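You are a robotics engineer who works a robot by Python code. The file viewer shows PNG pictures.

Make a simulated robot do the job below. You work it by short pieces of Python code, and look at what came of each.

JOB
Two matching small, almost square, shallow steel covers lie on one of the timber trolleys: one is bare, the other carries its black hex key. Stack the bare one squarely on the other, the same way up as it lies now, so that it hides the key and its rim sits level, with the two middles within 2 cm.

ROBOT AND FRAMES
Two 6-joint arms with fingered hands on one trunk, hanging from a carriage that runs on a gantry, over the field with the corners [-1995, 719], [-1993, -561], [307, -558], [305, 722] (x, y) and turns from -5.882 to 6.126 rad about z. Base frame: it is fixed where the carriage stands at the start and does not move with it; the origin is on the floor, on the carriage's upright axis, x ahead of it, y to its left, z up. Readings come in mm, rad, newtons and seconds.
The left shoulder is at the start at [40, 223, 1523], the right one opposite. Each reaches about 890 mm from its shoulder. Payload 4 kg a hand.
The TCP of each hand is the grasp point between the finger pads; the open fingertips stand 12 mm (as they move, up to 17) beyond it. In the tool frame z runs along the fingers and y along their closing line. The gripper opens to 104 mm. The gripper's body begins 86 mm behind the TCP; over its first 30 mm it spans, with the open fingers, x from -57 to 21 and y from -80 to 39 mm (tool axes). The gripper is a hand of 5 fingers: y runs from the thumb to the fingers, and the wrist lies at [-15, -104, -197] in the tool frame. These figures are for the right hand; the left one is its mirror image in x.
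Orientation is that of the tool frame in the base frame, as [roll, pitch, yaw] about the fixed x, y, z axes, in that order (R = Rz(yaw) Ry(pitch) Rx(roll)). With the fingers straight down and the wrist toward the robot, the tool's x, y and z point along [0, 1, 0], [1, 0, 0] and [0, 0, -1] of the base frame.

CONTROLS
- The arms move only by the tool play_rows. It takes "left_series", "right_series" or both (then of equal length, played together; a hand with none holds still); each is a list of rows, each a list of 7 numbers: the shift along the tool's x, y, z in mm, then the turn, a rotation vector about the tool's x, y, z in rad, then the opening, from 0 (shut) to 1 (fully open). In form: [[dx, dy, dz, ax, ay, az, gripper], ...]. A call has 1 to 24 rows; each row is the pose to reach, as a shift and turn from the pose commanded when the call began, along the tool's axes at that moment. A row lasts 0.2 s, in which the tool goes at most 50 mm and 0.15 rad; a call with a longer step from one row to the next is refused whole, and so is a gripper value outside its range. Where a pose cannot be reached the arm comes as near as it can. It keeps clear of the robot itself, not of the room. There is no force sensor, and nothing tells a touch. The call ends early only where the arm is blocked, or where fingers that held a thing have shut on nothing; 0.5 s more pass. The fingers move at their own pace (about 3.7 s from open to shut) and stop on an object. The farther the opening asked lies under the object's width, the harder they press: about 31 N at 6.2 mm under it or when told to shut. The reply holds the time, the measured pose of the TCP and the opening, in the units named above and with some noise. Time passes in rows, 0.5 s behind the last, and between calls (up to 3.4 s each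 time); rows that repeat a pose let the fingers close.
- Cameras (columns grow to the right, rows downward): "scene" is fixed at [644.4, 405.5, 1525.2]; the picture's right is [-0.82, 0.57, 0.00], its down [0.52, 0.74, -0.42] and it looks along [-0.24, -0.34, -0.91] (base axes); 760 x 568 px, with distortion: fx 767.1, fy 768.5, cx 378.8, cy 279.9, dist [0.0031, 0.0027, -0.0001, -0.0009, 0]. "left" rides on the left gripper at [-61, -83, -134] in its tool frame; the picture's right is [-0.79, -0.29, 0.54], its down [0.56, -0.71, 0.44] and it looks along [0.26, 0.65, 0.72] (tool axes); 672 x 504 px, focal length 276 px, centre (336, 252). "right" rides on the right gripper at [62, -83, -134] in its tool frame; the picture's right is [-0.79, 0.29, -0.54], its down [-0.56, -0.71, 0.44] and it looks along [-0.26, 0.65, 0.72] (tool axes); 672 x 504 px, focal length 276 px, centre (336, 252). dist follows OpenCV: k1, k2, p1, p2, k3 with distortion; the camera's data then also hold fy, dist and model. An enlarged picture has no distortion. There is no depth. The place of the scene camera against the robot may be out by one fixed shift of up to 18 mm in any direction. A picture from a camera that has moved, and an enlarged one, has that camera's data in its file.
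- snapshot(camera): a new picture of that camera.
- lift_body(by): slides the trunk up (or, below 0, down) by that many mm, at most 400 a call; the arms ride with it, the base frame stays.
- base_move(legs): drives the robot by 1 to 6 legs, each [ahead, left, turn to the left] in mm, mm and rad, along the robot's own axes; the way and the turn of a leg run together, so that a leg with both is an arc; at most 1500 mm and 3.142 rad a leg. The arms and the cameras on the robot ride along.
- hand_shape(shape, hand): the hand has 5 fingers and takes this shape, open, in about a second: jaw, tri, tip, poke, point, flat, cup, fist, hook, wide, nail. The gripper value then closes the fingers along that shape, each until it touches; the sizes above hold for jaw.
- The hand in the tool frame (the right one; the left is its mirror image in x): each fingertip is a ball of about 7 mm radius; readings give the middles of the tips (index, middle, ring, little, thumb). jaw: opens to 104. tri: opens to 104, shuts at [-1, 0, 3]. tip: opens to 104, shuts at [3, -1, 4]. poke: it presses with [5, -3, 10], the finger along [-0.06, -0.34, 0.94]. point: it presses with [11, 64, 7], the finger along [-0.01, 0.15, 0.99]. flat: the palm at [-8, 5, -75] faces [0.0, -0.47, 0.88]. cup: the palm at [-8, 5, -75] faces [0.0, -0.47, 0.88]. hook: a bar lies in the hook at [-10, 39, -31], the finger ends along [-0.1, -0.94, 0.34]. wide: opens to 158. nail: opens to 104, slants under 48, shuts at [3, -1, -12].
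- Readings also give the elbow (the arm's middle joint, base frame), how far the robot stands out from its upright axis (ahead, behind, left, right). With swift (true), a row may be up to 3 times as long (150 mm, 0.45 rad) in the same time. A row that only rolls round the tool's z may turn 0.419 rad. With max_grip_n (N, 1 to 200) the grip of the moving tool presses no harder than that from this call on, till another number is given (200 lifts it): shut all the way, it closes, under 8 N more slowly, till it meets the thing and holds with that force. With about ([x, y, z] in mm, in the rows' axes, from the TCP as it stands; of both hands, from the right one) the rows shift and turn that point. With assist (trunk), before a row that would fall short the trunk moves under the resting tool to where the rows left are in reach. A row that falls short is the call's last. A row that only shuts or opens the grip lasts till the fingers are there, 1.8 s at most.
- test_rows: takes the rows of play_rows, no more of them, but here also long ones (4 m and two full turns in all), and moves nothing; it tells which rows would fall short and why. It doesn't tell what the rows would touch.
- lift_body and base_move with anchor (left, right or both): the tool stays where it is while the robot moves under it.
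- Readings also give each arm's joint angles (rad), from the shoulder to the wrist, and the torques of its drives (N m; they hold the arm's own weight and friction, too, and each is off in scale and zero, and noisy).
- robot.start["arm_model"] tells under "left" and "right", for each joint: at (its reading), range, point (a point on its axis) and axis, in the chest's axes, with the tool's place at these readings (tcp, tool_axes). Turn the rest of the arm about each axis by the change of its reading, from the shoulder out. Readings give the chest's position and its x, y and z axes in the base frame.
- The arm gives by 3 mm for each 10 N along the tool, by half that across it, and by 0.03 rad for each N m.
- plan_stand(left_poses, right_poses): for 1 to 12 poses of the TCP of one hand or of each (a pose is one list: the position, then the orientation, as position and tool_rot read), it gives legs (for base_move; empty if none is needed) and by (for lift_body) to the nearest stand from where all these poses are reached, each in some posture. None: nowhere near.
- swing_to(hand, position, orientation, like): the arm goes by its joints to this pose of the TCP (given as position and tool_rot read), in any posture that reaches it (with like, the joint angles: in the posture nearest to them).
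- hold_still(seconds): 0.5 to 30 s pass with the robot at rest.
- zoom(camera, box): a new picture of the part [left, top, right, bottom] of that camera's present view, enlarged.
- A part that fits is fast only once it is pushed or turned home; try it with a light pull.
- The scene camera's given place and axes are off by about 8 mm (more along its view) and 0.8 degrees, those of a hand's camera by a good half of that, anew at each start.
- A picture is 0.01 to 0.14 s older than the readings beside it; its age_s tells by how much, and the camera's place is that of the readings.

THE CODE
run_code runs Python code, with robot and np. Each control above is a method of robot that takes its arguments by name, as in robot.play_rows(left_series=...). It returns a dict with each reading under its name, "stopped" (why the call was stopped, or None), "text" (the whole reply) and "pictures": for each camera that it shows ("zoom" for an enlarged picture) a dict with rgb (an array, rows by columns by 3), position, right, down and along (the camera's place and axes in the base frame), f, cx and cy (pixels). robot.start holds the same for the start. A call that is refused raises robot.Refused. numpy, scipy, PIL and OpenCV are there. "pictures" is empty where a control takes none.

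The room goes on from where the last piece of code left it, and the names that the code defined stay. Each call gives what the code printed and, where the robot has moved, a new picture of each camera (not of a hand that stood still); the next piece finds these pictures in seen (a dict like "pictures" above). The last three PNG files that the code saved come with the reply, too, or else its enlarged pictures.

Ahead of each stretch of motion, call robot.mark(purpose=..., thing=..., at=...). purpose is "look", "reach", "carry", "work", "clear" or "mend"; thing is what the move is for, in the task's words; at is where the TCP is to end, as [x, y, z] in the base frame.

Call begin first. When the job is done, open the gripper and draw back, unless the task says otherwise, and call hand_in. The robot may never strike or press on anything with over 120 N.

Request:
begin()

```text
The code runs in /workdir/runs/start0.
clock: 0.0
left_position: [329.6, 370.5, 918.7]
left_tool_rot: [3.14, 0.0, 1.57]
left_width: 103.6
left_shape: jaw
left_fingertips: [[-11.5, 57.9, 3.5], [10.4, 58.7, 3.9], [30.6, 59.0, 0.8], [54.4, 54.4, -17.5], [0.9, -59.4, 3.0]]
left_joint angles: [-0.44, 0.326, 0.0, 1.773, 0.241, -0.677, 0.103]
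left_joint torques: [1.79, 5.59, 0.09, 6.79, -0.77, 0.68, -0.16]
left_elbow: [-71.2, 335.3, 1213.3]
right_position: [620.8, 54.9, 966.5]
right_tool_rot: [-3.141, 0.0, 1.569]
right_width: 103.7
right_shape: jaw
right_fingertips: [[11.7, 58.3, 3.3], [-10.1, 58.4, 4.4], [-31.1, 59.5, 0.0], [-55.6, 55.0, -17.9], [-0.4, -59.4, 1.6]]
right_joint angles: [0.632, -0.346, 0.0, 0.667, 2.606, 0.726, -2.728]
right_joint torques: [17.72, -6.66, -0.24, 7.65, 0.67, -0.63, 0.08]
right_elbow: [254.6, -107.9, 1281.9]
trunk travel left (down, up): [-696.0, 104.0]
robot x, y, heading: [-1.3, 1.0, 0.0]
stands out: [696.0, 135.0, 433.0, 294.0]
chest position: [0.1, 0.8, 1523.4]
chest axes: [[1.0, 0.0, 0.0], [0.0, 1.0, 0.0], [0.0, 0.0, 1.0]]
at 0 s; pictures: scene, right, left
```

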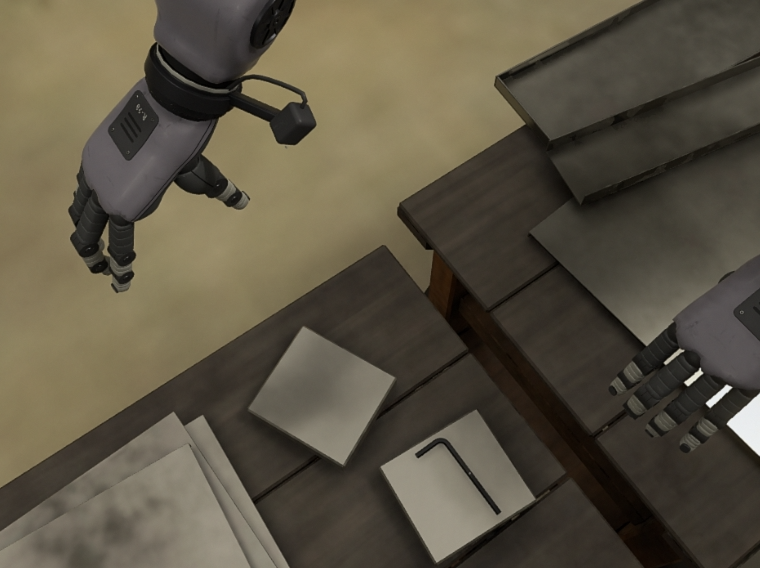

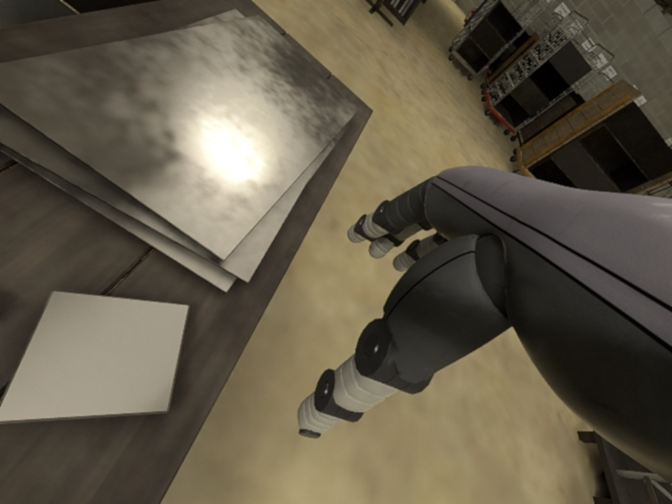

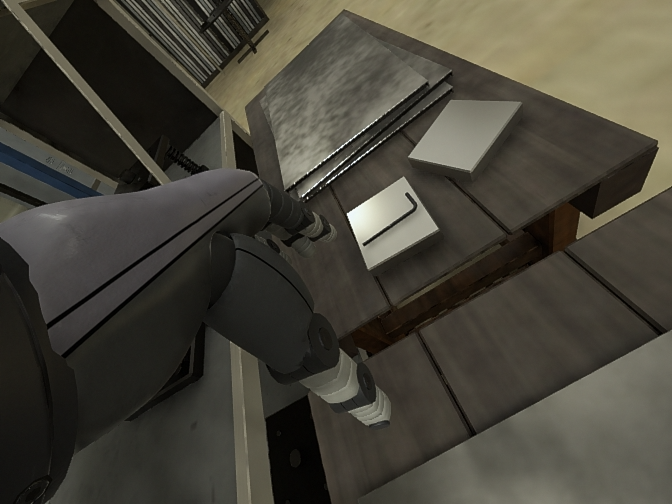

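```python
import numpy as np, cv2
from PIL import Image
print(robot.start.keys())
P=robot.start['pictures']
for k,v in P.items():
    print(k,{a:(b if a!='rgb' else b.shape) for a,b in v.items()})
print(robot.start['arm_model'])
z1=robot.zoom(camera='scene',box=[230,305,420,485])
z2=robot.zoom(camera='scene',box=[365,395,555,568])
z3=robot.zoom(camera='left',box=[330,80,540,290])
for z in (z1,z2,z3):
    print({a:(b if a!='rgb' else b.shape) for a,b in z['pictures']['zoom'].items()})
```

```text
dict_keys(['stopped', 'text', 'clock', 'left_position', 'left_tool_rot', 'left_width', 'left_shape', 'left_fingertips', 'left_joint angles', 'left_joint torques', 'left_elbow', 'right_position', 'right_tool_rot', 'right_width', 'right_shape', 'right_fingertips', 'right_joint angles', 'right_joint torques', 'right_elbow', 'trunk travel left (down, up)', 'robot x, y, heading', 'stands out', 'chest position', 'chest axes', 'pictures', 'arm_model'])
scene {'position': array([ 644.4,  405.5, 1525.2]), 'right': array([-0.8195,  0.5731,  0.    ]), 'down': array([ 0.5209,  0.7448, -0.4171]), 'along': array([-0.2391, -0.3418, -0.9088]), 'f': 767.1, 'cx': 378.8, 'cy': 279.9, 'fy': 768.5, 'dist': array([ 0.0031,  0.0027, -0.0001, -0.0009,  0.    ]), 'model': 'radial', 'age_s': 0.044, 'rgb': (568, 760, 3)}
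right {'position': array([ 536.7,  114.5, 1100.3]), 'right': array([ 0.2889, -0.789 ,  0.5423]), 'down': array([-0.7061, -0.5582, -0.4358]), 'along': array([ 0.6465, -0.257 , -0.7183]), 'f': 275.5, 'cx': 336.0, 'cy': 252.0, 'age_s': 0.015, 'rgb': (504, 672, 3)}
left {'position': array([ 247.2,  307.5, 1052.2]), 'right': array([-0.2887, -0.788 , -0.5438]), 'down': array([-0.7059,  0.5589, -0.4352]), 'along': array([ 0.6468,  0.2582, -0.7176]), 'f': 275.5, 'cx': 336.0, 'cy': 252.0, 'age_s': 0.034, 'rgb': (504, 672, 3)}
{'left': {'at': [-0.44017, 0.3269, 0.0, 1.77238, 0.24086, -0.67789, 0.10245], 'range': [[-1.15192, 2.96706], [-0.40143, 2.56563], [0.0, 0.0], [0.03491, 2.51327], [-2.86234, 2.86234], [-2.00713, 2.00713], [-3.00197, 3.00197]], 'point': [[40.0, 152.3, 0.0], [40.0, 223.0, 0.0], [-1.7, 256.1, -88.4], [-71.5, 333.5, -307.7], [17.6, 336.6, -360.0], [225.9, 385.4, -407.8], [259.0, 385.4, -451.7]], 'axis': [[0.0, -1.0, 0.0], [0.9047, 0.0, -0.4261], [0.0, 0.0, 0.0], [-0.1368, -0.9471, -0.2905], [-0.9672, 0.0643, 0.2459], [-0.0817, -0.9948, -0.0614], [-0.6024, 0.0002, 0.7982]], 'slides': [False, False, False, False, False, False, False], 'tcp': [330.5, 370.3, -605.0], 'tool_axes': [[0.0001, 1.0, -0.0002], [1.0, -0.0001, 0.0007], [0.0007, -0.0002, -1.0]]}, 'right': {'at': [0.63198, -0.34575, 0.0, 0.66637, 2.60578, 0.72571, -2.72865], 'range': [[-1.15192, 2.96706], [-0.40143, 2.56563], [0.0, 0.0], [0.03491, 2.51327], [-2.86234, 2.86234], [-2.00713, 2.00713], [-3.00197, 3.00197]], 'point': [[40.0, -152.4, 0.0], [40.0, -223.0, 0.0], [97.4, -188.0, -78.4], [255.7, -106.3, -243.3], [339.3, -73.7, -294.5], [515.8, 39.6, -358.2], [548.9, 39.6, -402.1]], 'axis': [[0.0, -1.0, 0.0], [-0.8069, 0.0, -0.5907], [0.0, 0.0, 0.0], [0.2002, -0.9408, -0.2735], [0.9356, 0.2664, -0.2315],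 [-0.3206, 0.9159, -0.2415], [0.6019, 0.0001, -0.7986]], 'slides': [False, False, False, False, False, False, False], 'tcp': [620.3, 54.6, -555.4], 'tool_axes': [[-0.0002, 1.0, 0.0], [1.0, 0.0002, 0.0001], [0.0001, 0.0, -1.0]]}}
{'position': array([ 644.4,  405.5, 1525.2]), 'right': array([-0.8195,  0.5731,  0.    ]), 'down': array([ 0.5209,  0.7448, -0.4171]), 'along': array([-0.2391, -0.3418, -0.9088]), 'f': 2426.6, 'cx': 549.8, 'cy': -79.3, 'age_s': 0.044, 'rgb': (568, 760, 3)}
{'position': array([ 644.4,  405.5, 1525.2]), 'right': array([-0.8195,  0.5731,  0.    ]), 'down': array([ 0.5209,  0.7448, -0.4171]), 'along': array([-0.2391, -0.3418, -0.9088]), 'f': 2526.4, 'cx': 112.4, 'cy': -378.6, 'age_s': 0.044, 'rgb': (568, 760, 3)}
{'position': array([ 247.2,  307.5, 1052.2]), 'right': array([-0.2887, -0.788 , -0.5438]), 'down': array([-0.7059,  0.5589, -0.4352]), 'along': array([ 0.6468,  0.2582, -0.7176]), 'f': 661.1, 'cx': 98.4, 'cy': 412.8, 'age_s': 0.034, 'rgb': (504, 672, 3)}
at 0 s; pictures: 002_zoom.png, 003_zoom.png, 004_zoom.png
```

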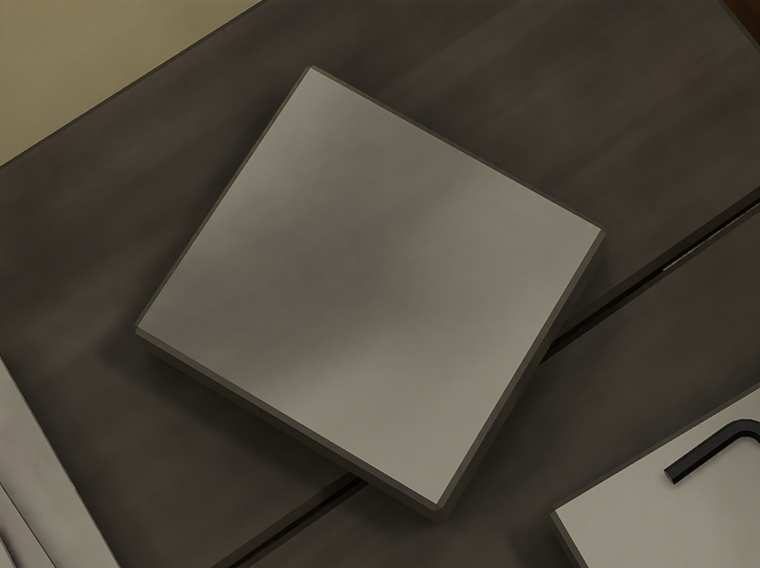

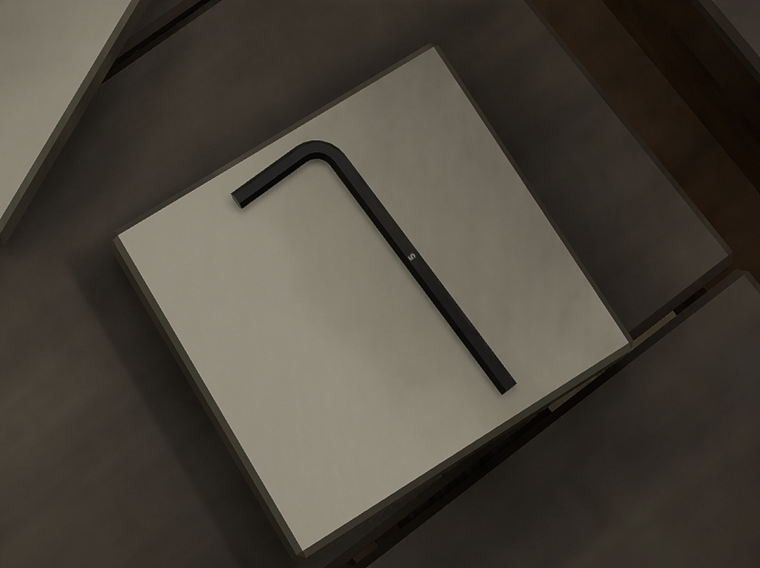

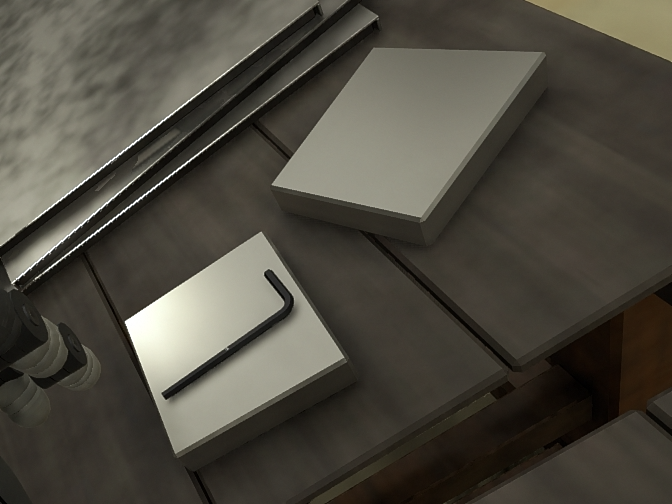

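```python
Z1=z1['pictures']['zoom'];Z2=z2['pictures']['zoom'];Z3=z3['pictures']['zoom']
z4=robot.zoom(camera='right',box=[0,270,220,440]);Z4=z4['pictures']['zoom']
z5=robot.zoom(camera='left',box=[400,90,530,190]);Z5=z5['pictures']['zoom']
z6=robot.zoom(camera='left',box=[330,170,460,285]);Z6=z6['pictures']['zoom']
def ray(c,uv):
    d=c['right']*(uv[0]-c['cx'])/c['f']+c['down']*(uv[1]-c['cy'])/c.get('fy',c['f'])+c['along']
    return np.array(c['position']),d/np.linalg.norm(d)
def tri(obs):
    A=np.zeros((3,3));b=np.zeros(3);rs=[ray(*o) for o in obs]
    for p,d in rs:
        M=np.eye(3)-np.outer(d,d);A+=M;b+=M@p
    x=np.linalg.solve(A,b)
    return x,[np.linalg.norm(np.cross(x-p,d)) for p,d in rs]
def proj(c,x):
    v=np.array(x)-c['position']
    return np.stack([c['cx']+c['f']*(v@c['right'])/(v@c['along']),c['cy']+c.get('fy',c['f'])*(v@c['down'])/(v@c['along'])],-1)
def onz(c,uv,z):
    p,d=ray(c,uv);return p+d*(z-p[2])/d[2]
np.set_printoptions(precision=2,suppress=True)
sA=[(311,68),(601,231),(437,505),(137,326)]
lA=[(543,53),(419,217),(273,185),(375,48)]
for a,b in zip(sA,lA): print(tri([(Z1,a),(Z3,b)]))
sB=[(433,46),(628,342),(302,551),(118,236)]
lB=[(345,359),(177,455),(125,321),(261,233)]
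for a,b in zip(sB,lB): print(tri([(Z2,a),(Z3,b)]))
```

```text
(array([538.89, 110.97, 756.65]), [np.float64(3.9647339481960637), np.float64(3.9647339481960358)])
(array([492.59, 213.49, 759.24]), [np.float64(5.219116890992751), np.float64(5.219116890992729)])
(array([586.53, 254.48, 754.48]), [np.float64(6.498149714186772), np.float64(6.498149714186827)])
(array([633.61, 152.11, 753.75]), [np.float64(4.930832735416463), np.float64(4.93083273541658)])
(array([444.36, 286.63, 758.37]), [np.float64(6.087984134660147), np.float64(6.087984134660219)])
(array([453.46, 388.61, 755.21]), [np.float64(7.89521075908234), np.float64(7.895210759082272)])
(array([566.9 , 380.14, 754.68]), [np.float64(7.5682661214500655), np.float64(7.568266121450029)])
(array([557.42, 277.97, 754.94]), [np.float64(5.9695135501986565), np.float64(5.969513550198699)])
at 0 s; pictures: 005_zoom.png, 006_zoom.png, 007_zoom.png
```

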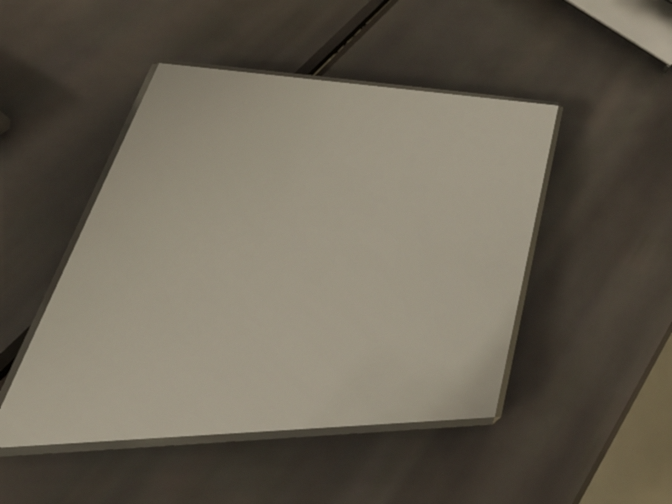

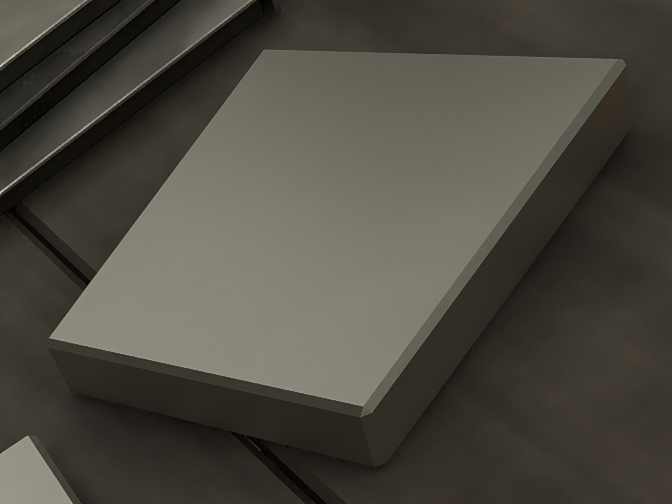

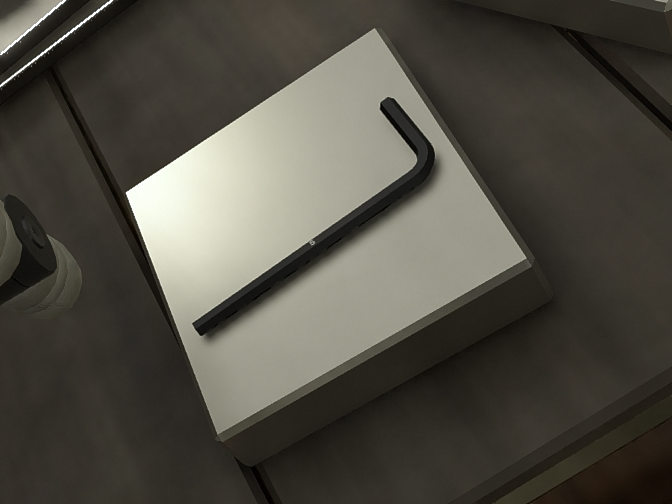

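```python
from scipy.optimize import least_squares
from scipy.spatial.transform import Rotation as Rot
def adj(c,p):
    R=Rot.from_rotvec(p[3:6]).as_matrix()
    d=dict(c);d['position']=c['position']+p[:3]
    for k in('right','down','along'): d[k]=R@c[k]
    return d
# corner signs: (long, short)
def corner(cx,cy,th,L,W,z,s):
    u=np.array([np.cos(th),np.sin(th)]);v=np.array([-u[1],u[0]])
    q=np.array([cx,cy])+u*s[0]*L/2+v*s[1]*W/2
    return np.array([q[0],q[1],z])
SA=[(-1,1),(1,1),(1,-1),(-1,-1)]  # th ~114deg
SB=[(-1,-1),(-1,1),(1,1),(1,-1)]  # th ~-4.5deg
obs=[]
for i in range(4):
    obs.append((0,Z1,'A',SA[i],'t',sA[i]));obs.append((0,Z2,'B',SB[i],'t',sB[i]))
for i,uv in enumerate([(620,59),(362,406),(50,338),(264,50)]): obs.append((1,Z5,'A',SA[i],'t',uv))
for i,uv in enumerate([(526,260),(220,432),(126,192),(376,29)]): obs.append((1,Z6,'B',SB[i],'t',uv))
for i,uv in [(0,(495,417)),(3,(558,106)),(2,(158,64))]: obs.append((2,Z4,'A',SA[i],'t',uv))
obs.append((1,Z5,'A',SA[1],'b',(381,467)));obs.append((1,Z5,'A',SA[2],'b',(74,394)))
obs.append((1,Z6,'B',SB[0],'b',(552,298)));obs.append((1,Z6,'B',SB[1],'b',(249,467)))
def res(x):
    cams=x[:18].reshape(3,6);A=x[18:21];B=x[21:24];L,W,zt,H=x[24:28]
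    r=[]
    for ci,c,o,s,t,uv in obs:
        q=A if o=='A' else B
        X=corner(*q,L,W,zt,s) if t=='t' else corner(*q,L+3,W+3,zt-H,s)
        r+=list((proj(adj(c,cams[ci]),X)-uv)/(1.5 if t=='t' else 3))
    r+=list(cams[0,:3]/9)+list(cams[0,3:]/0.01)
    for i in(1,2): r+=list(cams[i,:3]/3)+list(cams[i,3:]/0.006)
    return np.array(r)
x0=np.r_[np.zeros(18),563,183,np.radians(114),505,333,np.radians(-4.5),113,103,756,20]
s=least_squares(res,x0);x=s.x
cov=np.linalg.inv(s.jac.T@s.jac)
print(x[:18].reshape(3,6)*[1,1,1,57.3,57.3,57.3]);print(x[18:],np.degrees(x[[20,23]]));print(np.sqrt(np.diag(cov))[18:]);print(s.fun)
z7=robot.zoom(camera='scene',box=[50,150,270,310]);Z7=z7['pictures']['zoom']
z8=robot.zoom(camera='scene',box=[590,340,760,470]);Z8=z8['pictures']['zoom']
```

```text
[[ 9.86 -8.38  5.29 -0.5  -0.52 -0.21]
 [-1.44 -2.01  2.41 -0.08 -0.17 -0.07]
 [ 0.35  2.95 -3.    0.2   0.04  0.05]]
[577.97 168.19   2.   518.65 324.13  -0.08 116.25 105.87 745.66  23.96] [114.45  -4.65]
[3.15 2.58 0.   2.79 2.6  0.   1.26 1.18 4.56 0.83]
[-0.47  0.17  0.37  0.66 -0.05 -0.62  0.13  0.22 -0.32 -0.36  0.02 -0.23
  0.37  0.18 -0.16 -0.04 -1.14  0.14  0.38  0.48  0.01  0.12  1.21 -0.32
  0.42 -1.19 -1.06  1.15  0.79 -0.05 -0.43 -0.68 -0.11 -0.39 -0.25  0.33
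  0.1   0.08  0.19  0.74 -1.4  -0.96  1.11  0.13  0.07  0.33  1.1  -0.93
  0.59 -0.88 -0.91 -0.37 -0.48 -0.67  0.8  -0.24 -0.5  -0.21  0.12  0.98
 -1.    0.59  0.11  0.14]
at 0 s; pictures: 008_zoom.png, 009_zoom.png
```

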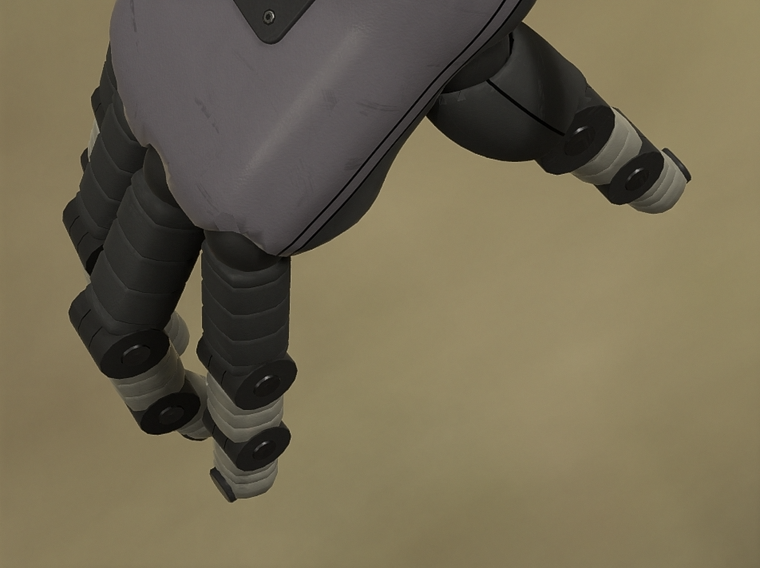

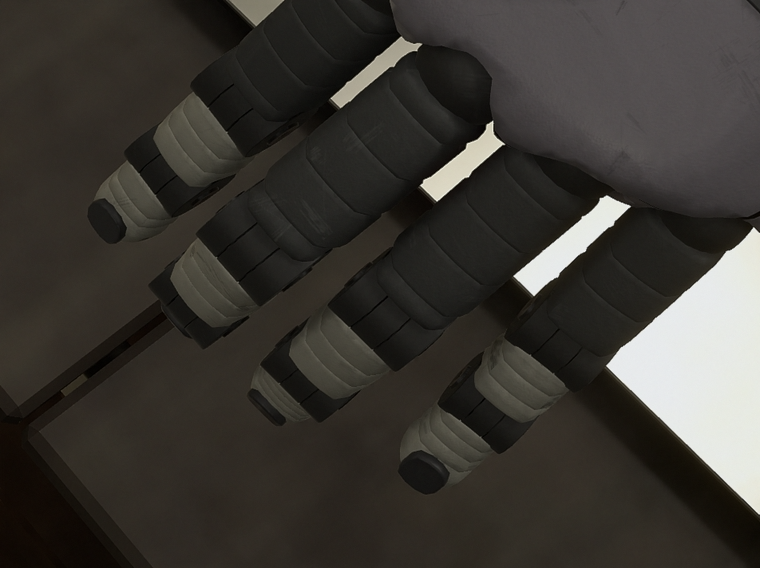

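```python
def Rm(rpy): return Rot.from_euler('xyz',rpy).as_matrix()
def tips(r,h): return np.array(r[h+'_position'])+np.array(r[h+'_fingertips'])@Rm(r[h+'_tool_rot']).T
S=robot.start
TR=tips(S,'right');TL=tips(S,'left')
print(proj(Z7,TR),proj(adj(Z7,x[:6]),TR))
print(proj(Z8,TL),proj(adj(Z8,x[:6]),TL))
print(proj(P['right'],TR),proj(adj(P['right'],x[12:18]),TR))
print(proj(P['left'],TL),proj(adj(P['left'],x[6:12]),TL))
z9=robot.zoom(camera='right',box=[270,190,470,450]);Z9=z9['pictures']['zoom']
z10=robot.zoom(camera='left',box=[230,190,430,450]);Z10=z10['pictures']['zoom']
def draw(c,pts,name,col=(255,0,0),rad=7):
    im=np.ascontiguousarray(c['rgb']).copy()
    for X in pts:
        u=proj(c,X);dd=(X-c['position'])@c['along']
        cv2.circle(im,(int(u[0]),int(u[1])),max(1,int(rad*c['f']/dd)),col,1)
        cv2.circle(im,(int(u[0]),int(u[1])),1,col,1)
    Image.fromarray(im).save(name)
draw(Z9,TR,'a.png');draw(Z10,TL,'b.png');draw(adj(Z7,x[:6]),TR,'c.png')
```

```text
[[179.61 456.58]
 [139.33 389.85]
 [ 89.51 318.78]
 [ 34.05 197.57]
 [591.71 166.32]] [[270.31 483.34]
 [229.24 417.44]
 [179.28 347.48]
 [124.33 228.24]
 [672.41 191.47]]
[[ 59.86 193.88]
 [135.26 290.21]
 [213.96 375.11]
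 [358.36 444.44]
 [554.5  -88.81]] [[161.92 207.37]
 [238.91 303.04]
 [319.39 387.38]
 [467.02 456.11]
 [652.34 -78.89]]
[[342.32 232.99]
 [364.   250.16]
 [388.61 261.94]
 [428.74 274.73]
 [295.26 412.65]] [[348.5  233.87]
 [370.22 251.12]
 [395.   262.95]
 [435.81 275.84]
 [304.23 416.29]]
[[327.01 237.43]
 [304.49 253.5 ]
 [281.96 266.12]
 [241.96 278.54]
 [372.72 420.07]] [[326.26 240.16]
 [304.09 255.91]
 [281.88 268.3 ]
 [242.47 280.57]
 [370.37 419.77]]
at 0 s; pictures: a.png, b.png, c.png
```

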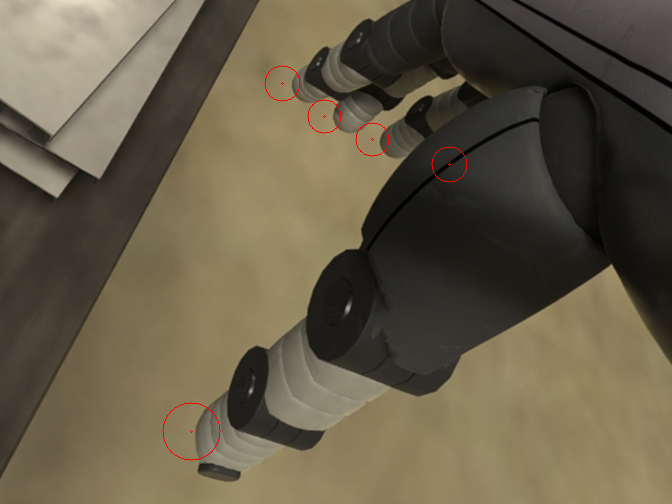

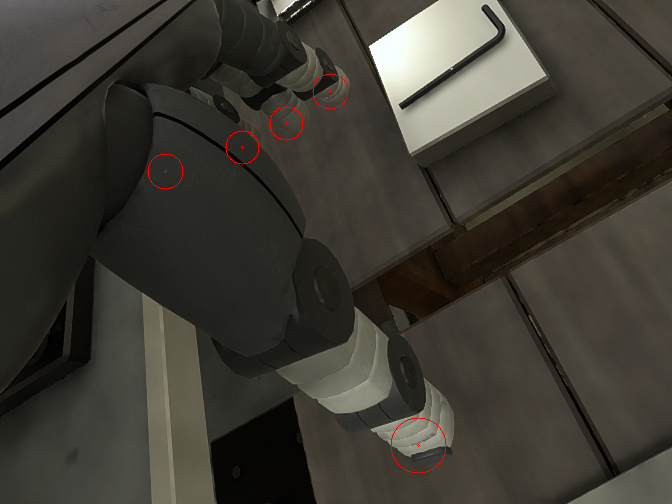

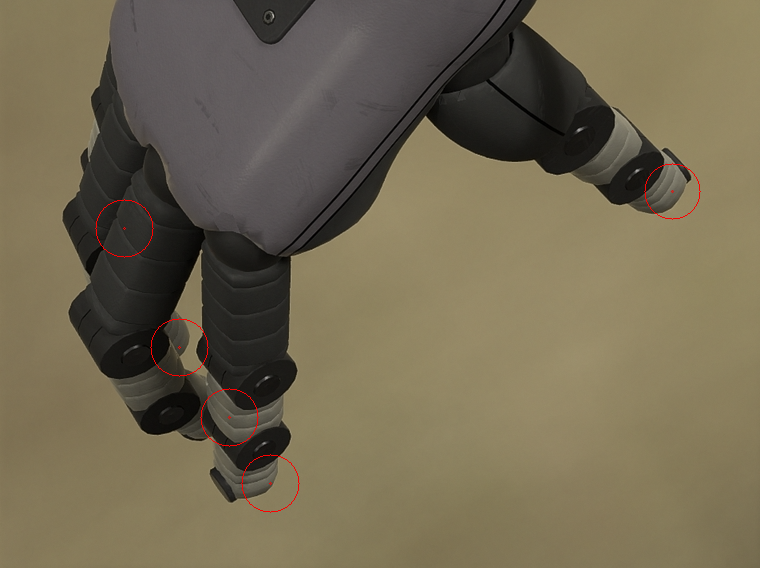

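```python
known=[(2,Z9,TR[0],(311,84)),(2,Z9,TR[1],(352,113)),(2,Z9,TR[2],(398,139)),(2,Z9,TR[4],(226,440)),
(1,Z10,TL[0],(331,86)),(1,Z10,TL[1],(285,121)),(1,Z10,TL[4],(423,425)),
(0,Z7,TR[0],(247,474)),(0,Z7,TR[4],(660,187)),(0,Z8,TL[0],(130,210)),(0,Z8,TL[2],(283,393)),(0,Z8,TL[3],(435,455))]
def res2(x):
    cams=x[:18].reshape(3,6)
    r=list(res(x))
    r[-12:]=list(np.array(r[-12:])*np.array([.75]*3+[.85]*3+[.75]*3+[.85]*3))
    for ci,c,X,uv in known:
        dd=(X-c['position'])@c['along']
        r+=list((proj(adj(c,cams[ci]),X)-uv)/(1.3*c['f']/dd))
    return np.array(r)
s=least_squares(res2,x);x=s.x
cov=np.linalg.inv(s.jac.T@s.jac)
print(x[:18].reshape(3,6)*[1,1,1,57.3,57.3,57.3]);print(x[18:],np.degrees(x[[20,23]]));print(np.sqrt(np.diag(cov))[18:]);print(s.fun)
```

```text
[[ 5.9  -5.11  4.68 -0.44 -0.46  0.03]
 [-4.52  0.17  2.48 -0.04 -0.06  0.17]
 [-1.16  5.6  -5.26  0.46  0.33  0.26]]
[574.19 172.26   2.   514.34 327.7   -0.08 115.93 105.67 745.64  23.91] [114.68  -4.41]
[1.06 0.85 0.   0.9  0.73 0.   0.41 0.41 1.77 0.79]
[-0.24  0.32  0.06  0.93 -0.17 -0.51 -0.39  0.3  -0.36 -0.5  -0.   -0.49
  0.66  0.14 -0.04 -0.07 -1.22  0.14  0.44  0.59 -0.01 -0.06  1.05 -0.66
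  0.4  -0.9  -0.91  1.39  0.77  0.14 -0.5  -0.55  0.24  0.21  0.24 -0.2
 -0.36 -0.15  0.19  0.74 -1.42 -1.08  1.09  0.21  0.13  0.39  0.66 -0.57
  0.52 -0.76 -0.81  0.06 -1.13  0.04  0.62 -0.11 -0.14  0.42 -0.29  1.4
 -1.31  1.14  0.81  0.64 -0.75 -0.23 -0.53  1.13  0.08  0.24  0.39 -0.84
  0.24  0.15  1.21 -1.19 -1.15  0.13  0.39  0.36 -1.19 -0.21  0.68 -0.28
  1.09 -0.59  0.28  0.42]
at 0 s; pictures: none, as the robot has not moved
```

```python
A=x[18:21].copy();B=x[21:24].copy();L,W,zt,H=x[24:28]
def Rdown(phi):  # phi: heading of tool y
    yv=np.array([np.cos(phi),np.sin(phi),0]);zv=np.array([0,0,-1.]);return np.c_[np.cross(yv,zv),yv,zv]
def pose(p,phi): return [float(v) for v in list(p)+list(Rot.from_matrix(Rdown(phi)).as_euler('xyz'))]
def row(p0,R0,p,R,g): return [float(v) for v in list(R0.T@(np.array(p)-p0))+list(Rot.from_matrix(R0.T@R).as_rotvec())+[g]]
for h in('left','right'):
  for pa,pb in((24.7,85.6),(-65.3,-4.4)):
    ps=[([A[0],A[1],800],pa),([A[0],A[1],735],pa),([A[0],A[1],800],pa),([B[0],B[1],800],pb),([B[0],B[1],759],pb)]
    r=robot.plan_stand(**{h+'_poses':[pose(p,np.radians(a)) for p,a in ps]})
    print(h,pa,r['text'] if r else r)
    p0=np.array(S[h+'_position']);R0=Rm(S[h+'_tool_rot'])
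    r=robot.test_rows(**{h+'_series':[row(p0,R0,p,Rdown(np.radians(a)),1) for p,a in ps]})
    print(r['text'])
```

```text
left 24.7 legs: [[75.0, 0.0, 0.0]]
by: -200.0
left hand would fall short: row 1, 2, 3, 4, 5 (row 1: joint 3 at its end (1 is at the shoulder); short by 38.0 mm and 0.052 rad; the last pose is in reach with the trunk moved by -150.0 mm; with assist the robot looks for a place from which the rows are in reach)
left fingertips at the last pose, as now bent (base frame): [[530.0, 385.0, 755.0], [510.0, 387.0, 754.0], [489.0, 389.0, 758.0], [464.0, 387.0, 776.0], [511.0, 269.0, 756.0]]
left -65.3 legs: [[75.0, 0.0, 0.0]]
by: -300.0
left hand would fall short: row 1, 2, 3, 4, 5 (row 1: the arm is stretched; short by 72.0 mm and 0.244 rad; the last pose is in reach with the trunk moved by -100.0 mm; with assist the robot looks for a place from which the rows are in reach)
left fingertips at the last pose, as now bent (base frame): [[572.0, 312.0, 755.0], [575.0, 333.0, 754.0], [576.0, 354.0, 758.0], [574.0, 378.0, 776.0], [456.0, 332.0, 756.0]]
right 24.7 legs: [[75.0, 150.0, 0.0], [0.0, 0.0, 0.524]]
by: -200.0
right hand would fall short: row 1, 2, 3, 4, 5 (row 1: the arm is stretched; short by 179.0 mm and 0.367 rad; no clear posture reaches the last pose from here; with assist the robot looks for a place from which the rows are in reach)
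right fingertips at the last pose, as now bent (base frame): [[507.0, 386.0, 757.0], [528.0, 385.0, 756.0], [549.0, 384.0, 760.0], [572.0, 378.0, 778.0], [509.0, 268.0, 758.0]]
right -65.3 legs: [[0.0, 225.0, 0.0], [0.0, 0.0, 0.524]]
by: -300.0
right hand would fall short: row 1, 2, 3, 4, 5 (row 1: joint 2 at its end (1 is at the shoulder); short by 189.0 mm and 1.03 rad; no clear posture reaches the last pose from here; with assist the robot looks for a place from which the rows are in reach)
right fingertips at the last pose, as now bent (base frame): [[572.0, 334.0, 757.0], [572.0, 313.0, 756.0], [570.0, 292.0, 760.0], [564.0, 268.0, 778.0], [455.0, 332.0, 758.0]]
at 0 s; pictures: scene
```

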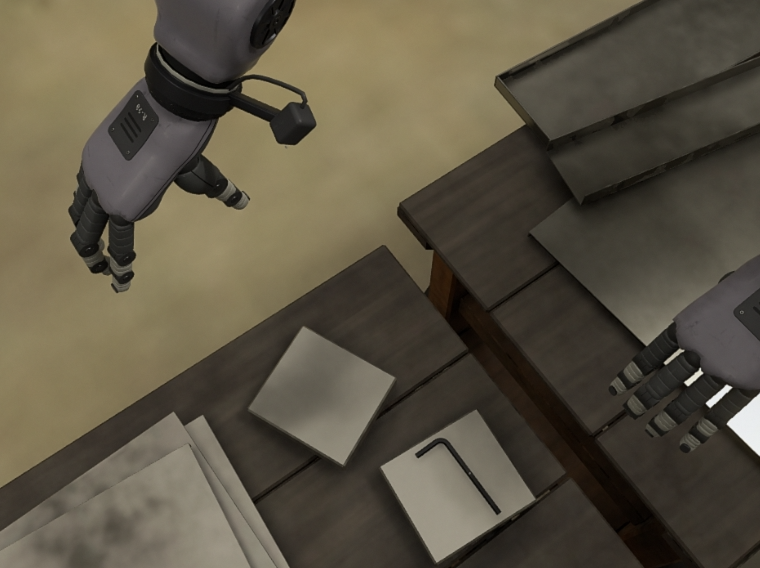

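```python
AM=S['arm_model']
def fk(h,q,full=False):
    m=AM[h];R=np.eye(3);t=np.zeros(3);pts=[]
    for i in range(7):
        a=np.array(m['axis'][i]);p=np.array(m['point'][i]);pts.append(R@p+t)
        if np.linalg.norm(a)<.5: continue
        Ri=Rot.from_rotvec(a/np.linalg.norm(a)*(q[i]-m['at'][i])).as_matrix()
        t=t+R@(p-Ri@p);R=R@Ri
    out=(R@np.array(m['tcp'])+t,R@np.array(m['tool_axes']).T)
    return out+(np.array(pts),) if full else out
IDX=[0,1,3,4,5,6]
def ik(h,p,R,q0):
    rg=np.array(AM[h]['range'])[IDX]
    def f(v):
        q=np.zeros(7);q[IDX]=v;pp,RR=fk(h,q)
        return np.r_[pp-p,200*Rot.from_matrix(RR@R.T).as_rotvec()]
    s=least_squares(f,np.clip(np.array(q0)[IDX],rg[:,0]+1e-4,rg[:,1]-1e-4),bounds=(rg[:,0],rg[:,1]))
    q=np.zeros(7);q[IDX]=s.x;return q,np.linalg.norm(s.fun)
for st in ([220,-100,0],[220,-30,0],[240,-150,0],[200,-100,-50]):
  ch=np.array([st[0],st[1],1523.4+st[2]])
  for pa,pb in((24.7,85.6),(-65.3,-4.4)):
    q=np.array(AM['left']['at']);print(st,pa)
    for p,a in [([A[0],A[1],830],pa/2),([A[0],A[1],790],pa),([A[0],A[1],733],pa),([B[0],B[1],790],pb),([B[0],B[1],757],pb)]:
        q,e=ik('left',np.array(p)-ch,Rdown(np.radians(a)),q)
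        print('   ',q,round(e,1),fk('left',q,True)[2][3]+ch)
cs=adj(P['scene'],x[:6]);cl=adj(P['left'],x[6:12]);cr=adj(P['right'],x[12:18])
print('sheets',tri([(cs,(190,445)),(cl,(427,83)),(cr,(223,260))]),tri([(cs,(173,412)),(cl,(451,70)),(cr,(248,281))]),tri([(cs,(203,416)),(cl,(452,83)),(cr,(227,291))]))
```

```text
[220, -100, 0] 24.7
    [-0.26 -0.04  0.    1.34 -0.35 -0.46  0.46] 0.0 [ 201.44  109.14 1183.25]
    [-0.18 -0.04  0.    1.02 -0.89 -0.37  1.18] 0.0 [ 229.66  108.88 1179.59]
    [-0.01  0.06  0.    0.55 -1.81 -0.21  2.2 ] 0.0 [ 287.53  142.86 1179.64]
    [-0.11  0.1   0.    0.95 -0.7  -0.93  1.96] 0.0 [ 253.86  159.02 1179.91]
    [-0.01  0.1   0.    0.68 -0.8  -0.8   2.11] 0.0 [ 286.97  158.03 1180.81]
[220, -100, 0] -65.3
    [-0.2   0.16  0.    1.44  0.67 -0.75 -0.88] 0.0 [ 222.75  176.15 1184.12]
    [ 0.05  0.2   0.    1.05  0.96 -1.02 -1.62] 0.0 [ 306.66  192.94 1188.36]
    [ 0.36  0.18  0.    0.35  1.17 -0.83 -2.06] 6.2 [ 407.4   186.18 1217.45]
    [ 0.33  0.47  0.    0.03  2.1  -0.72 -2.06] 47.1 [ 387.36  280.3  1243.48]
    [ 0.32  0.44  0.    0.03  2.14 -0.62 -2.12] 22.8 [ 386.59  268.92 1237.03]
[220, -30, 0] 24.7
    [-0.26 -0.19  0.    1.29 -0.6  -0.44  0.58] 0.0 [ 202.95  128.93 1188.79]
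    [-0.17 -0.16  0.    0.98 -1.15 -0.4   1.35] 0.0 [ 231.37  139.86 1183.28]
    [ 0.   -0.06  0.    0.53 -1.82 -0.31  2.15] 0.0 [ 290.38  172.6  1179.91]
    [-0.12 -0.02  0.    0.98 -0.83 -0.99  2.01] 0.0 [ 247.48  185.83 1178.27]
    [-0.04 -0.01  0.    0.74 -0.91 -0.88  2.16] 0.0 [ 277.49  188.86 1178.44]
[220, -30, 0] -65.3
    [-0.21 -0.02  0.    1.46  0.48 -0.75 -0.85] 0.0 [ 219.37  187.28 1180.42]
    [ 0.01  0.07  0.    1.13  0.8  -1.   -1.53] 0.0 [ 294.51  216.32 1180.49]
    [ 0.26  0.07  0.    0.56  1.   -0.8  -1.87] 0.0 [ 377.11  217.83 1199.38]
    [-0.32  0.22  0.    1.3   0.5  -0.36 -0.35] 0.0 [ 183.36  266.88 1194.78]
    [-0.23  0.2   0.    1.12  0.67 -0.29 -0.55] 0.0 [ 211.44  262.84 1188.61]
[240, -150, 0] 24.7
    [-0.31  0.07  0.    1.38 -0.2  -0.45  0.41] 0.0 [ 205.27   97.86 1187.07]
    [-0.22  0.05  0.    1.07 -0.74 -0.33  1.09] 0.0 [ 233.82   89.33 1181.46]
    [-0.05  0.16  0.    0.59 -1.93 -0.14  2.38] 0.0 [ 291.52  126.53 1182.34]
    [-0.14  0.2   0.    0.94 -0.61 -0.86  1.94] 0.0 [ 263.68  139.84 1184.89]
    [-0.03  0.18  0.    0.66 -0.73 -0.73  2.09] 0.0 [ 299.18  135.86 1184.28]
[240, -150, 0] -65.3
    [-0.24  0.28  0.    1.44  0.84 -0.73 -0.93] 0.0 [ 230.54  168.72 1195.2 ]
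    [ 0.03  0.3   0.    1.02  1.09 -1.03 -1.7 ] 0.0 [ 319.48  175.89 1196.02]
    [ 0.33  0.26  0.    0.36  1.24 -0.88 -2.12] 9.6 [ 415.71  162.59 1218.64]
    [ 0.3   0.54  0.    0.03  2.1  -0.75 -2.05] 32.8 [ 396.52  250.07 1250.65]
    [ 0.29  0.5   0.    0.03  2.14 -0.65 -2.1 ] 9.4 [ 396.33  238.8  1243.58]
[200, -100, -50] 24.7
    [-0.27 -0.05  0.    1.54 -0.27 -0.65  0.35] 0.0 [ 178.44  105.52 1133.95]
    [-0.21 -0.07  0.    1.29 -0.61 -0.55  0.84] 0.0 [ 198.63   97.32 1131.42]
    [-0.1  -0.03  0.    0.92 -0.95 -0.35  1.24] 0.0 [ 234.13  111.42 1128.21]
    [-0.15  0.11  0.    1.19 -0.61 -1.09  1.81] 0.0 [ 220.18  161.56 1130.7 ]
    [-0.09  0.1   0.    1.   -0.67 -0.98  1.9 ] 0.0 [ 240.79  159.05 1129.86]
[200, -100, -50] -65.3
    [-0.21  0.17  0.    1.61  0.6  -0.88 -0.75] 0.0 [ 199.23  181.25 1135.37]
    [ 0.    0.22  0.    1.28  0.9  -1.13 -1.45] 0.0 [ 270.26  199.46 1137.9 ]
    [ 0.15  0.19  0.    0.9   0.98 -1.   -1.68] 0.0 [ 318.9   189.61 1143.76]
    [-0.34  0.41  0.    1.42  0.63 -0.46 -0.29] 0.0 [ 161.78  259.56 1165.9 ]
    [-0.27  0.37  0.    1.26  0.75 -0.4  -0.46] 0.0 [ 184.36  248.57 1156.45]
sheets (array([715.21, 142.54, 752.94]), [np.float64(0.32573825466434353), np.float64(0.9619923385902588), np.float64(0.8145467087321224)]) (array([713.12,  99.88, 744.39]), [np.float64(0.8980996523587773), np.float64(0.7816827505542077), np.float64(0.5245653425967785)]) (array([689.41, 116.07, 737.79]), [np.float64(2.323197179511074), np.float64(1.622402608054528), np.float64(1.3297377057583435)])
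at 0 s; pictures: none, as the robot has not moved
```

```python
robot.mark(purpose='reach',thing='bare steel cover',at=[574,172,735])
r0=robot.hand_shape(shape='wide',hand='left')
r1=robot.base_move(legs=[[200,-70,0]])
print(r1['text'])
```

```text
clock: 2.8
left_position: [528.2, 301.5, 918.1]
left_tool_rot: [3.14, 0.0, 1.57]
left_width: 155.1
left_shape: wide
left_fingertips: [[-13.9, 85.3, -17.3], [9.9, 86.4, -16.4], [34.3, 86.0, -19.2], [59.8, 78.0, -39.8], [-0.1, -83.5, -12.9]]
left_joint angles: [-0.44, 0.326, 0.0, 1.773, 0.241, -0.677, 0.103]
left_joint torques: [2.2, 5.66, -0.17, 6.85, -0.79, 0.7, -0.12]
left_elbow: [125.8, 265.4, 1214.1]
right_position: [819.3, -14.0, 967.8]
right_tool_rot: [-3.141, 0.0, 1.569]
right_width: 103.7
right_shape: jaw
right_fingertips: [[11.7, 58.3, 3.3], [-10.1, 58.4, 4.4], [-31.1, 59.5, 0.0], [-55.6, 55.0, -17.9], [-0.4, -59.4, 1.6]]
right_joint angles: [0.632, -0.346, 0.0, 0.667, 2.606, 0.726, -2.728]
right_joint torques: [18.17, -6.64, -0.11, 7.27, 0.73, -0.67, 0.06]
right_elbow: [455.3, -175.0, 1281.5]
trunk travel left (down, up): [-696.0, 104.0]
robot x, y, heading: [201.1, -68.2, 0.002]
stands out: [696.0, 135.0, 438.0, 294.0]
chest position: [198.8, -69.2, 1523.3]
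chest axes: [[1.0, -0.0001, 0.0001], [0.0001, 1.0, 0.0], [-0.0001, 0.0, 1.0]]
at 3 s; pictures: scene, right, left
```

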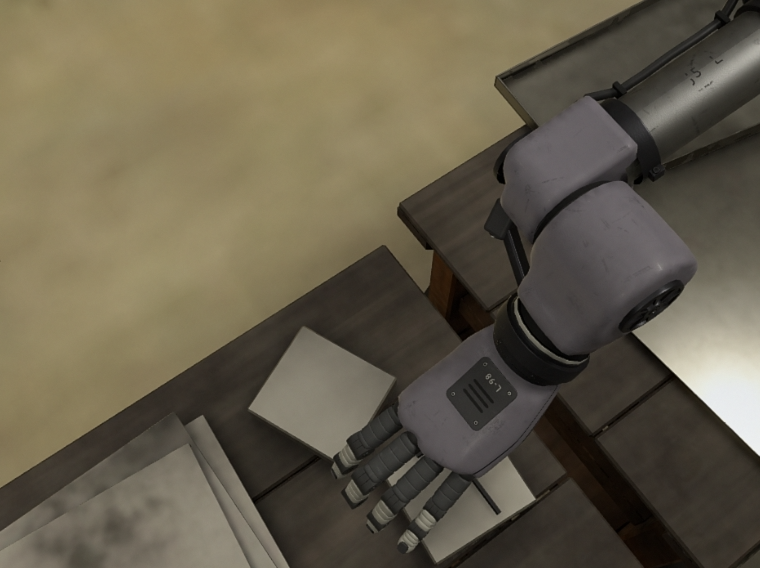

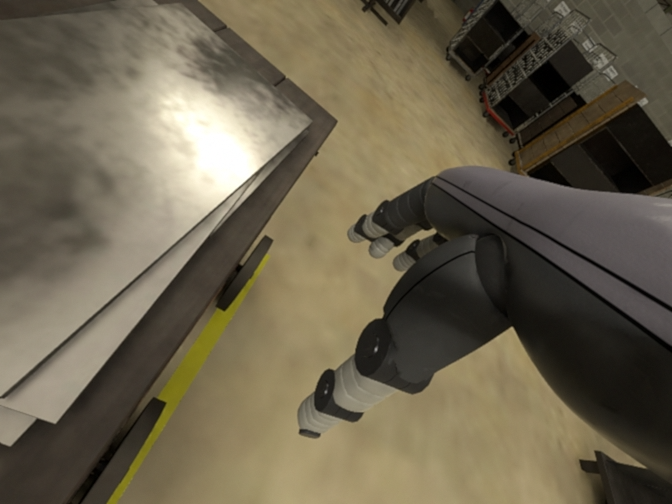

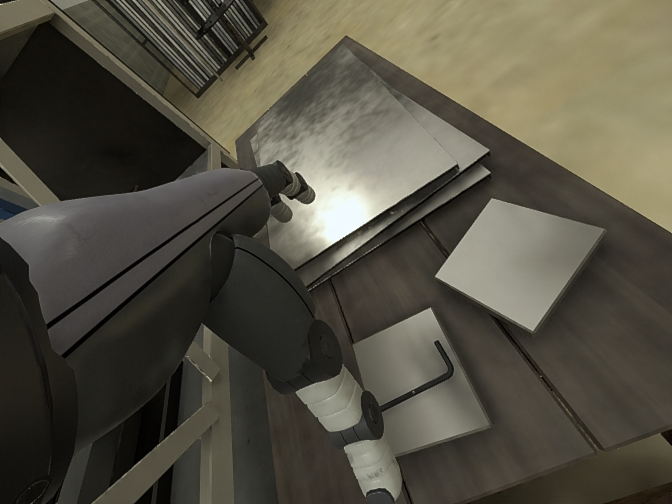

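```python
from scipy.ndimage import map_coordinates,gaussian_filter1d
def corners(q,S_,z=None): return np.array([corner(*q,L,W,zt if z is None else z,s) for s in S_])
za=robot.zoom(camera='left',box=[425,185,620,345]);ZA1=za['pictures']['zoom']
zb=robot.zoom(camera='left',box=[335,295,505,470]);ZB1=zb['pictures']['zoom']
print(za['text']);
for c in (ZA1,ZB1,seen['left']): print({a:b for a,b in c.items() if a!='rgb'})
print(proj(adj(ZA1,x[6:12]),corners(A,SA)));print(proj(adj(ZB1,x[6:12]),corners(B,SB)))
```

```text
3.15 times; it has an f, cx and cy of its own
{'position': array([ 446.7,  238.1, 1051.9]), 'right': array([-0.29, -0.79, -0.54]), 'down': array([-0.71,  0.56, -0.44]), 'along': array([ 0.65,  0.26, -0.72]), 'f': 867.7, 'cx': -251.5, 'cy': 211.1, 'age_s': 0.027}
{'position': array([ 446.7,  238.1, 1051.9]), 'right': array([-0.29, -0.79, -0.54]), 'down': array([-0.71,  0.56, -0.44]), 'along': array([ 0.65,  0.26, -0.72]), 'f': 793.3, 'cx': 94.1, 'cy': -123.8, 'age_s': 0.027}
{'position': array([ 446.7,  238.1, 1051.9]), 'right': array([-0.29, -0.79, -0.54]), 'down': array([-0.71,  0.56, -0.44]), 'along': array([ 0.65,  0.26, -0.72]), 'f': 275.5, 'cx': 336.0, 'cy': 252.0, 'age_s': 0.027}
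[[590.85 145.13]
 [364.8  464.65]
 [ 58.6  291.35]
 [237.95  45.53]]
[[532.32 377.64]
 [229.51 472.15]
 [140.99 146.41]
 [363.99  39.99]]
at 3 s; pictures: 024_zoom.png, 025_zoom.png
```

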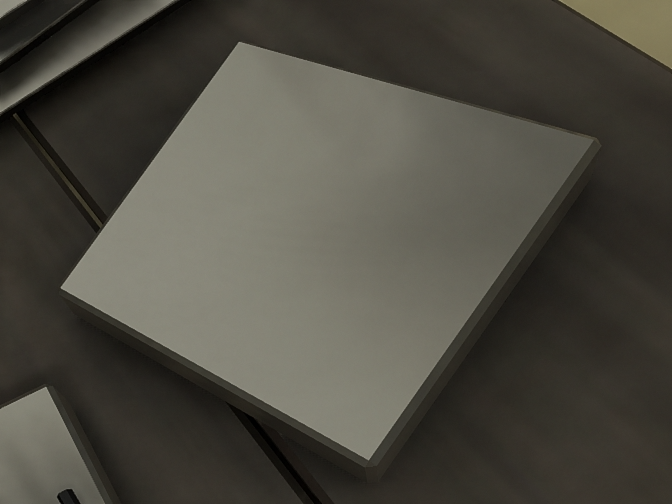

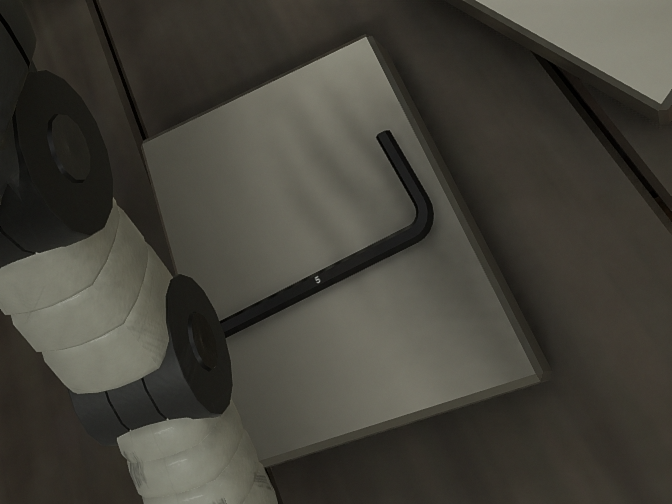

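```python
def smooth(t): return t*t*(3-2*t)
robot.mark(purpose='reach',thing='bare steel cover',at=[576,168,735])
r2=robot.lift_body(by=-70)
zc=robot.snapshot(camera='left');C2=zc['pictures']['left']
p0=np.array(r2['left_position']);R0=Rdown(0)
print(p0,r2['left_tool_rot'])
phA=A[2]-np.pi/2
pA=np.array([A[0],A[1],0])-Rdown(phA)@np.array([4,0,0])
p1=np.array([pA[0],pA[1],778])
n=8;rows=[]
for i in range(1,n+1):
    t=smooth(i/n)
    ctrl=np.array([p1[0],p1[1],p0[2]-10])
    p=(1-t)**2*p0+2*t*(1-t)*ctrl+t*t*p1
    rows.append(row(p0,R0,p,Rdown(phA*t),1-0.13*min(1,2*t)))
tr=robot.test_rows(left_series=rows);print(tr['text'])
if 'short' not in tr['text']:
    r3=robot.play_rows(left_series=rows);print(r3['text']);pc=p1.copy();Rc=Rdown(phA)
```

```text
[530.5 300.8 848.3] [3.139, 0.0, 1.57]
every row is in reach
left fingertips at the last pose, as now bent (base frame): [[658.0, 191.0, 795.0], [648.0, 213.0, 794.0], [638.0, 235.0, 798.0], [620.0, 256.0, 818.0], [498.0, 133.0, 792.0]]
clock: 6.8
left_position: [574.8, 168.3, 777.8]
left_tool_rot: [3.141, 0.003, 2.0]
left_width: 138.2
left_shape: wide
left_fingertips: [[-13.1, 75.4, -7.9], [9.7, 74.6, -7.4], [33.1, 76.1, -10.4], [57.7, 69.4, -29.1], [0.3, -77.0, -7.5]]
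left_joint angles: [-0.22, -0.15, 0.0, 1.312, -0.695, -0.565, 0.846]
left_joint torques: [4.19, -1.94, 0.05, 6.93, -0.81, 0.57, -0.13]
left_elbow: [196.8, 102.6, 1114.9]
right_position: [818.8, -15.8, 898.0]
right_tool_rot: [-3.141, 0.0, 1.569]
right_width: 103.7
right_shape: jaw
right_fingertips: [[11.7, 58.3, 3.3], [-10.1, 58.4, 4.4], [-31.1, 59.5, 0.0], [-55.6, 55.0, -17.9], [-0.4, -59.4, 1.6]]
right_joint angles: [0.628, -0.346, 0.0, 0.672, 2.606, 0.728, -2.731]
right_joint torques: [17.83, -6.25, -0.3, 7.48, 0.67, -0.67, 0.07]
right_elbow: [453.6, -174.9, 1207.6]
left joints allow a turn about the tool's z of: [3.491, -0.349]
trunk travel left (down, up): [-626.0, 174.0]
robot x, y, heading: [201.3, -67.5, -0.003]
stands out: [696.0, 94.0, 330.0, 294.0]
chest position: [199.0, -70.1, 1452.2]
chest axes: [[1.0, 0.0, -0.0001], [0.0, 1.0, 0.0], [0.0001, 0.0, 1.0]]
at 7 s; pictures: scene, right, left
```

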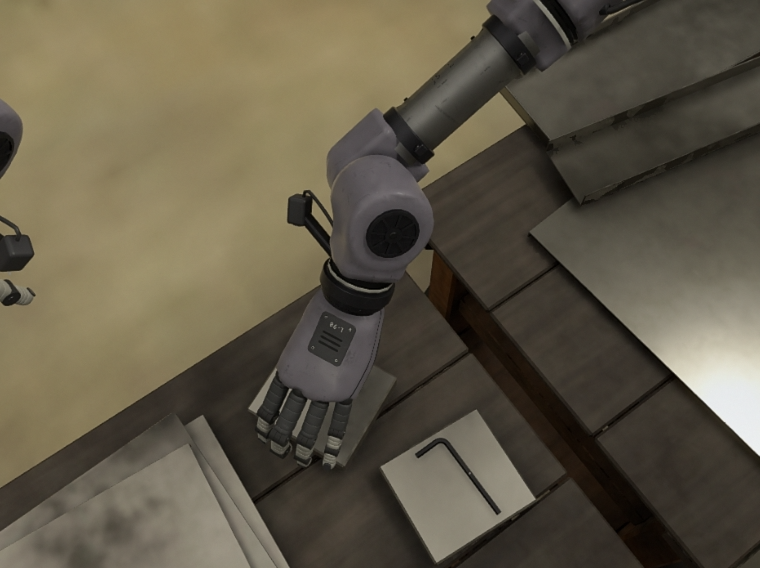

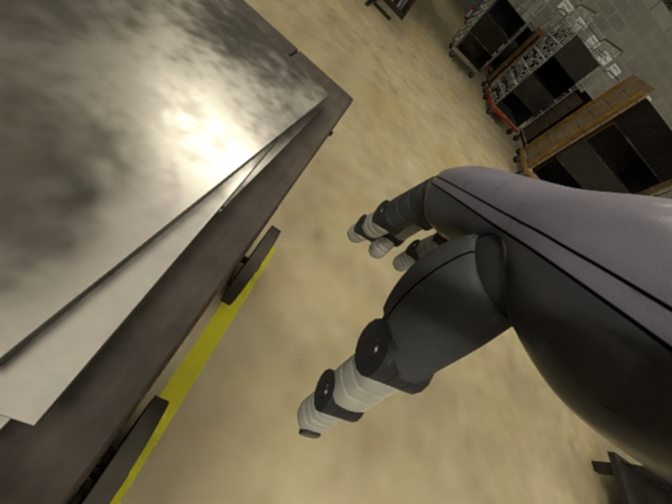

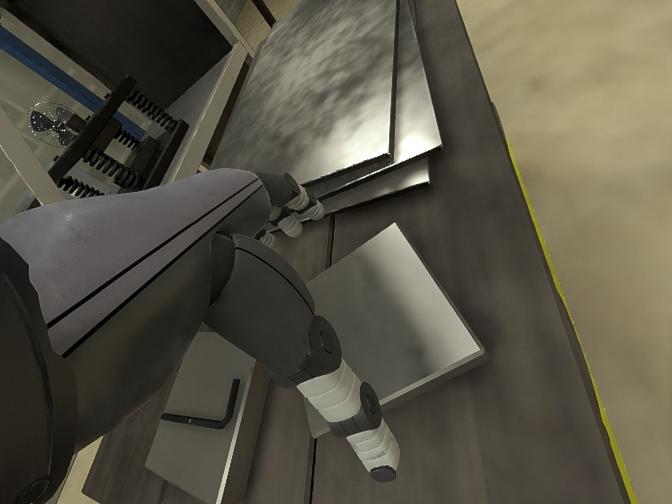

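```python
C3=seen['left']
ZA3=robot.zoom(camera='left',box=[290,210,500,450])['pictures']['zoom']
ZB3=robot.zoom(camera='left',box=[110,320,290,504])['pictures']['zoom']
Image.fromarray(C2['rgb']).save('a.png');Image.fromarray(ZA3['rgb']).save('b.png');Image.fromarray((255*(ZB3['rgb']/255.)**0.55).astype(np.uint8)).save('c.png')
phB=B[2]+np.pi/2
pB=np.array([B[0],B[1],0])-Rdown(phB)@np.array([4,0,0])
rows=[row(pc,Rc,[pA[0],pA[1],734],Rdown(phA),.87),row(pc,Rc,[pA[0],pA[1],785],Rdown(phA),.87)]
for t in(.25,.5,.75,1): rows.append(row(pc,Rc,pA+(pB-pA)*t+[0,0,785],Rdown(phA+(phB-phA)*t),.87))
rows.append(row(pc,Rc,pB+[0,0,756],Rdown(phB),.87));rows.append(row(pc,Rc,pB+[0,0,860],Rdown(phB),.87))
print(robot.test_rows(left_series=rows)['text'])
```

```text
every row is in reach
left fingertips at the last pose, as now bent (base frame): [[536.0, 401.0, 868.0], [513.0, 403.0, 867.0], [490.0, 405.0, 870.0], [464.0, 401.0, 889.0], [511.0, 251.0, 867.0]]
at 7 s; pictures: scene, a.png, b.png, c.png
```

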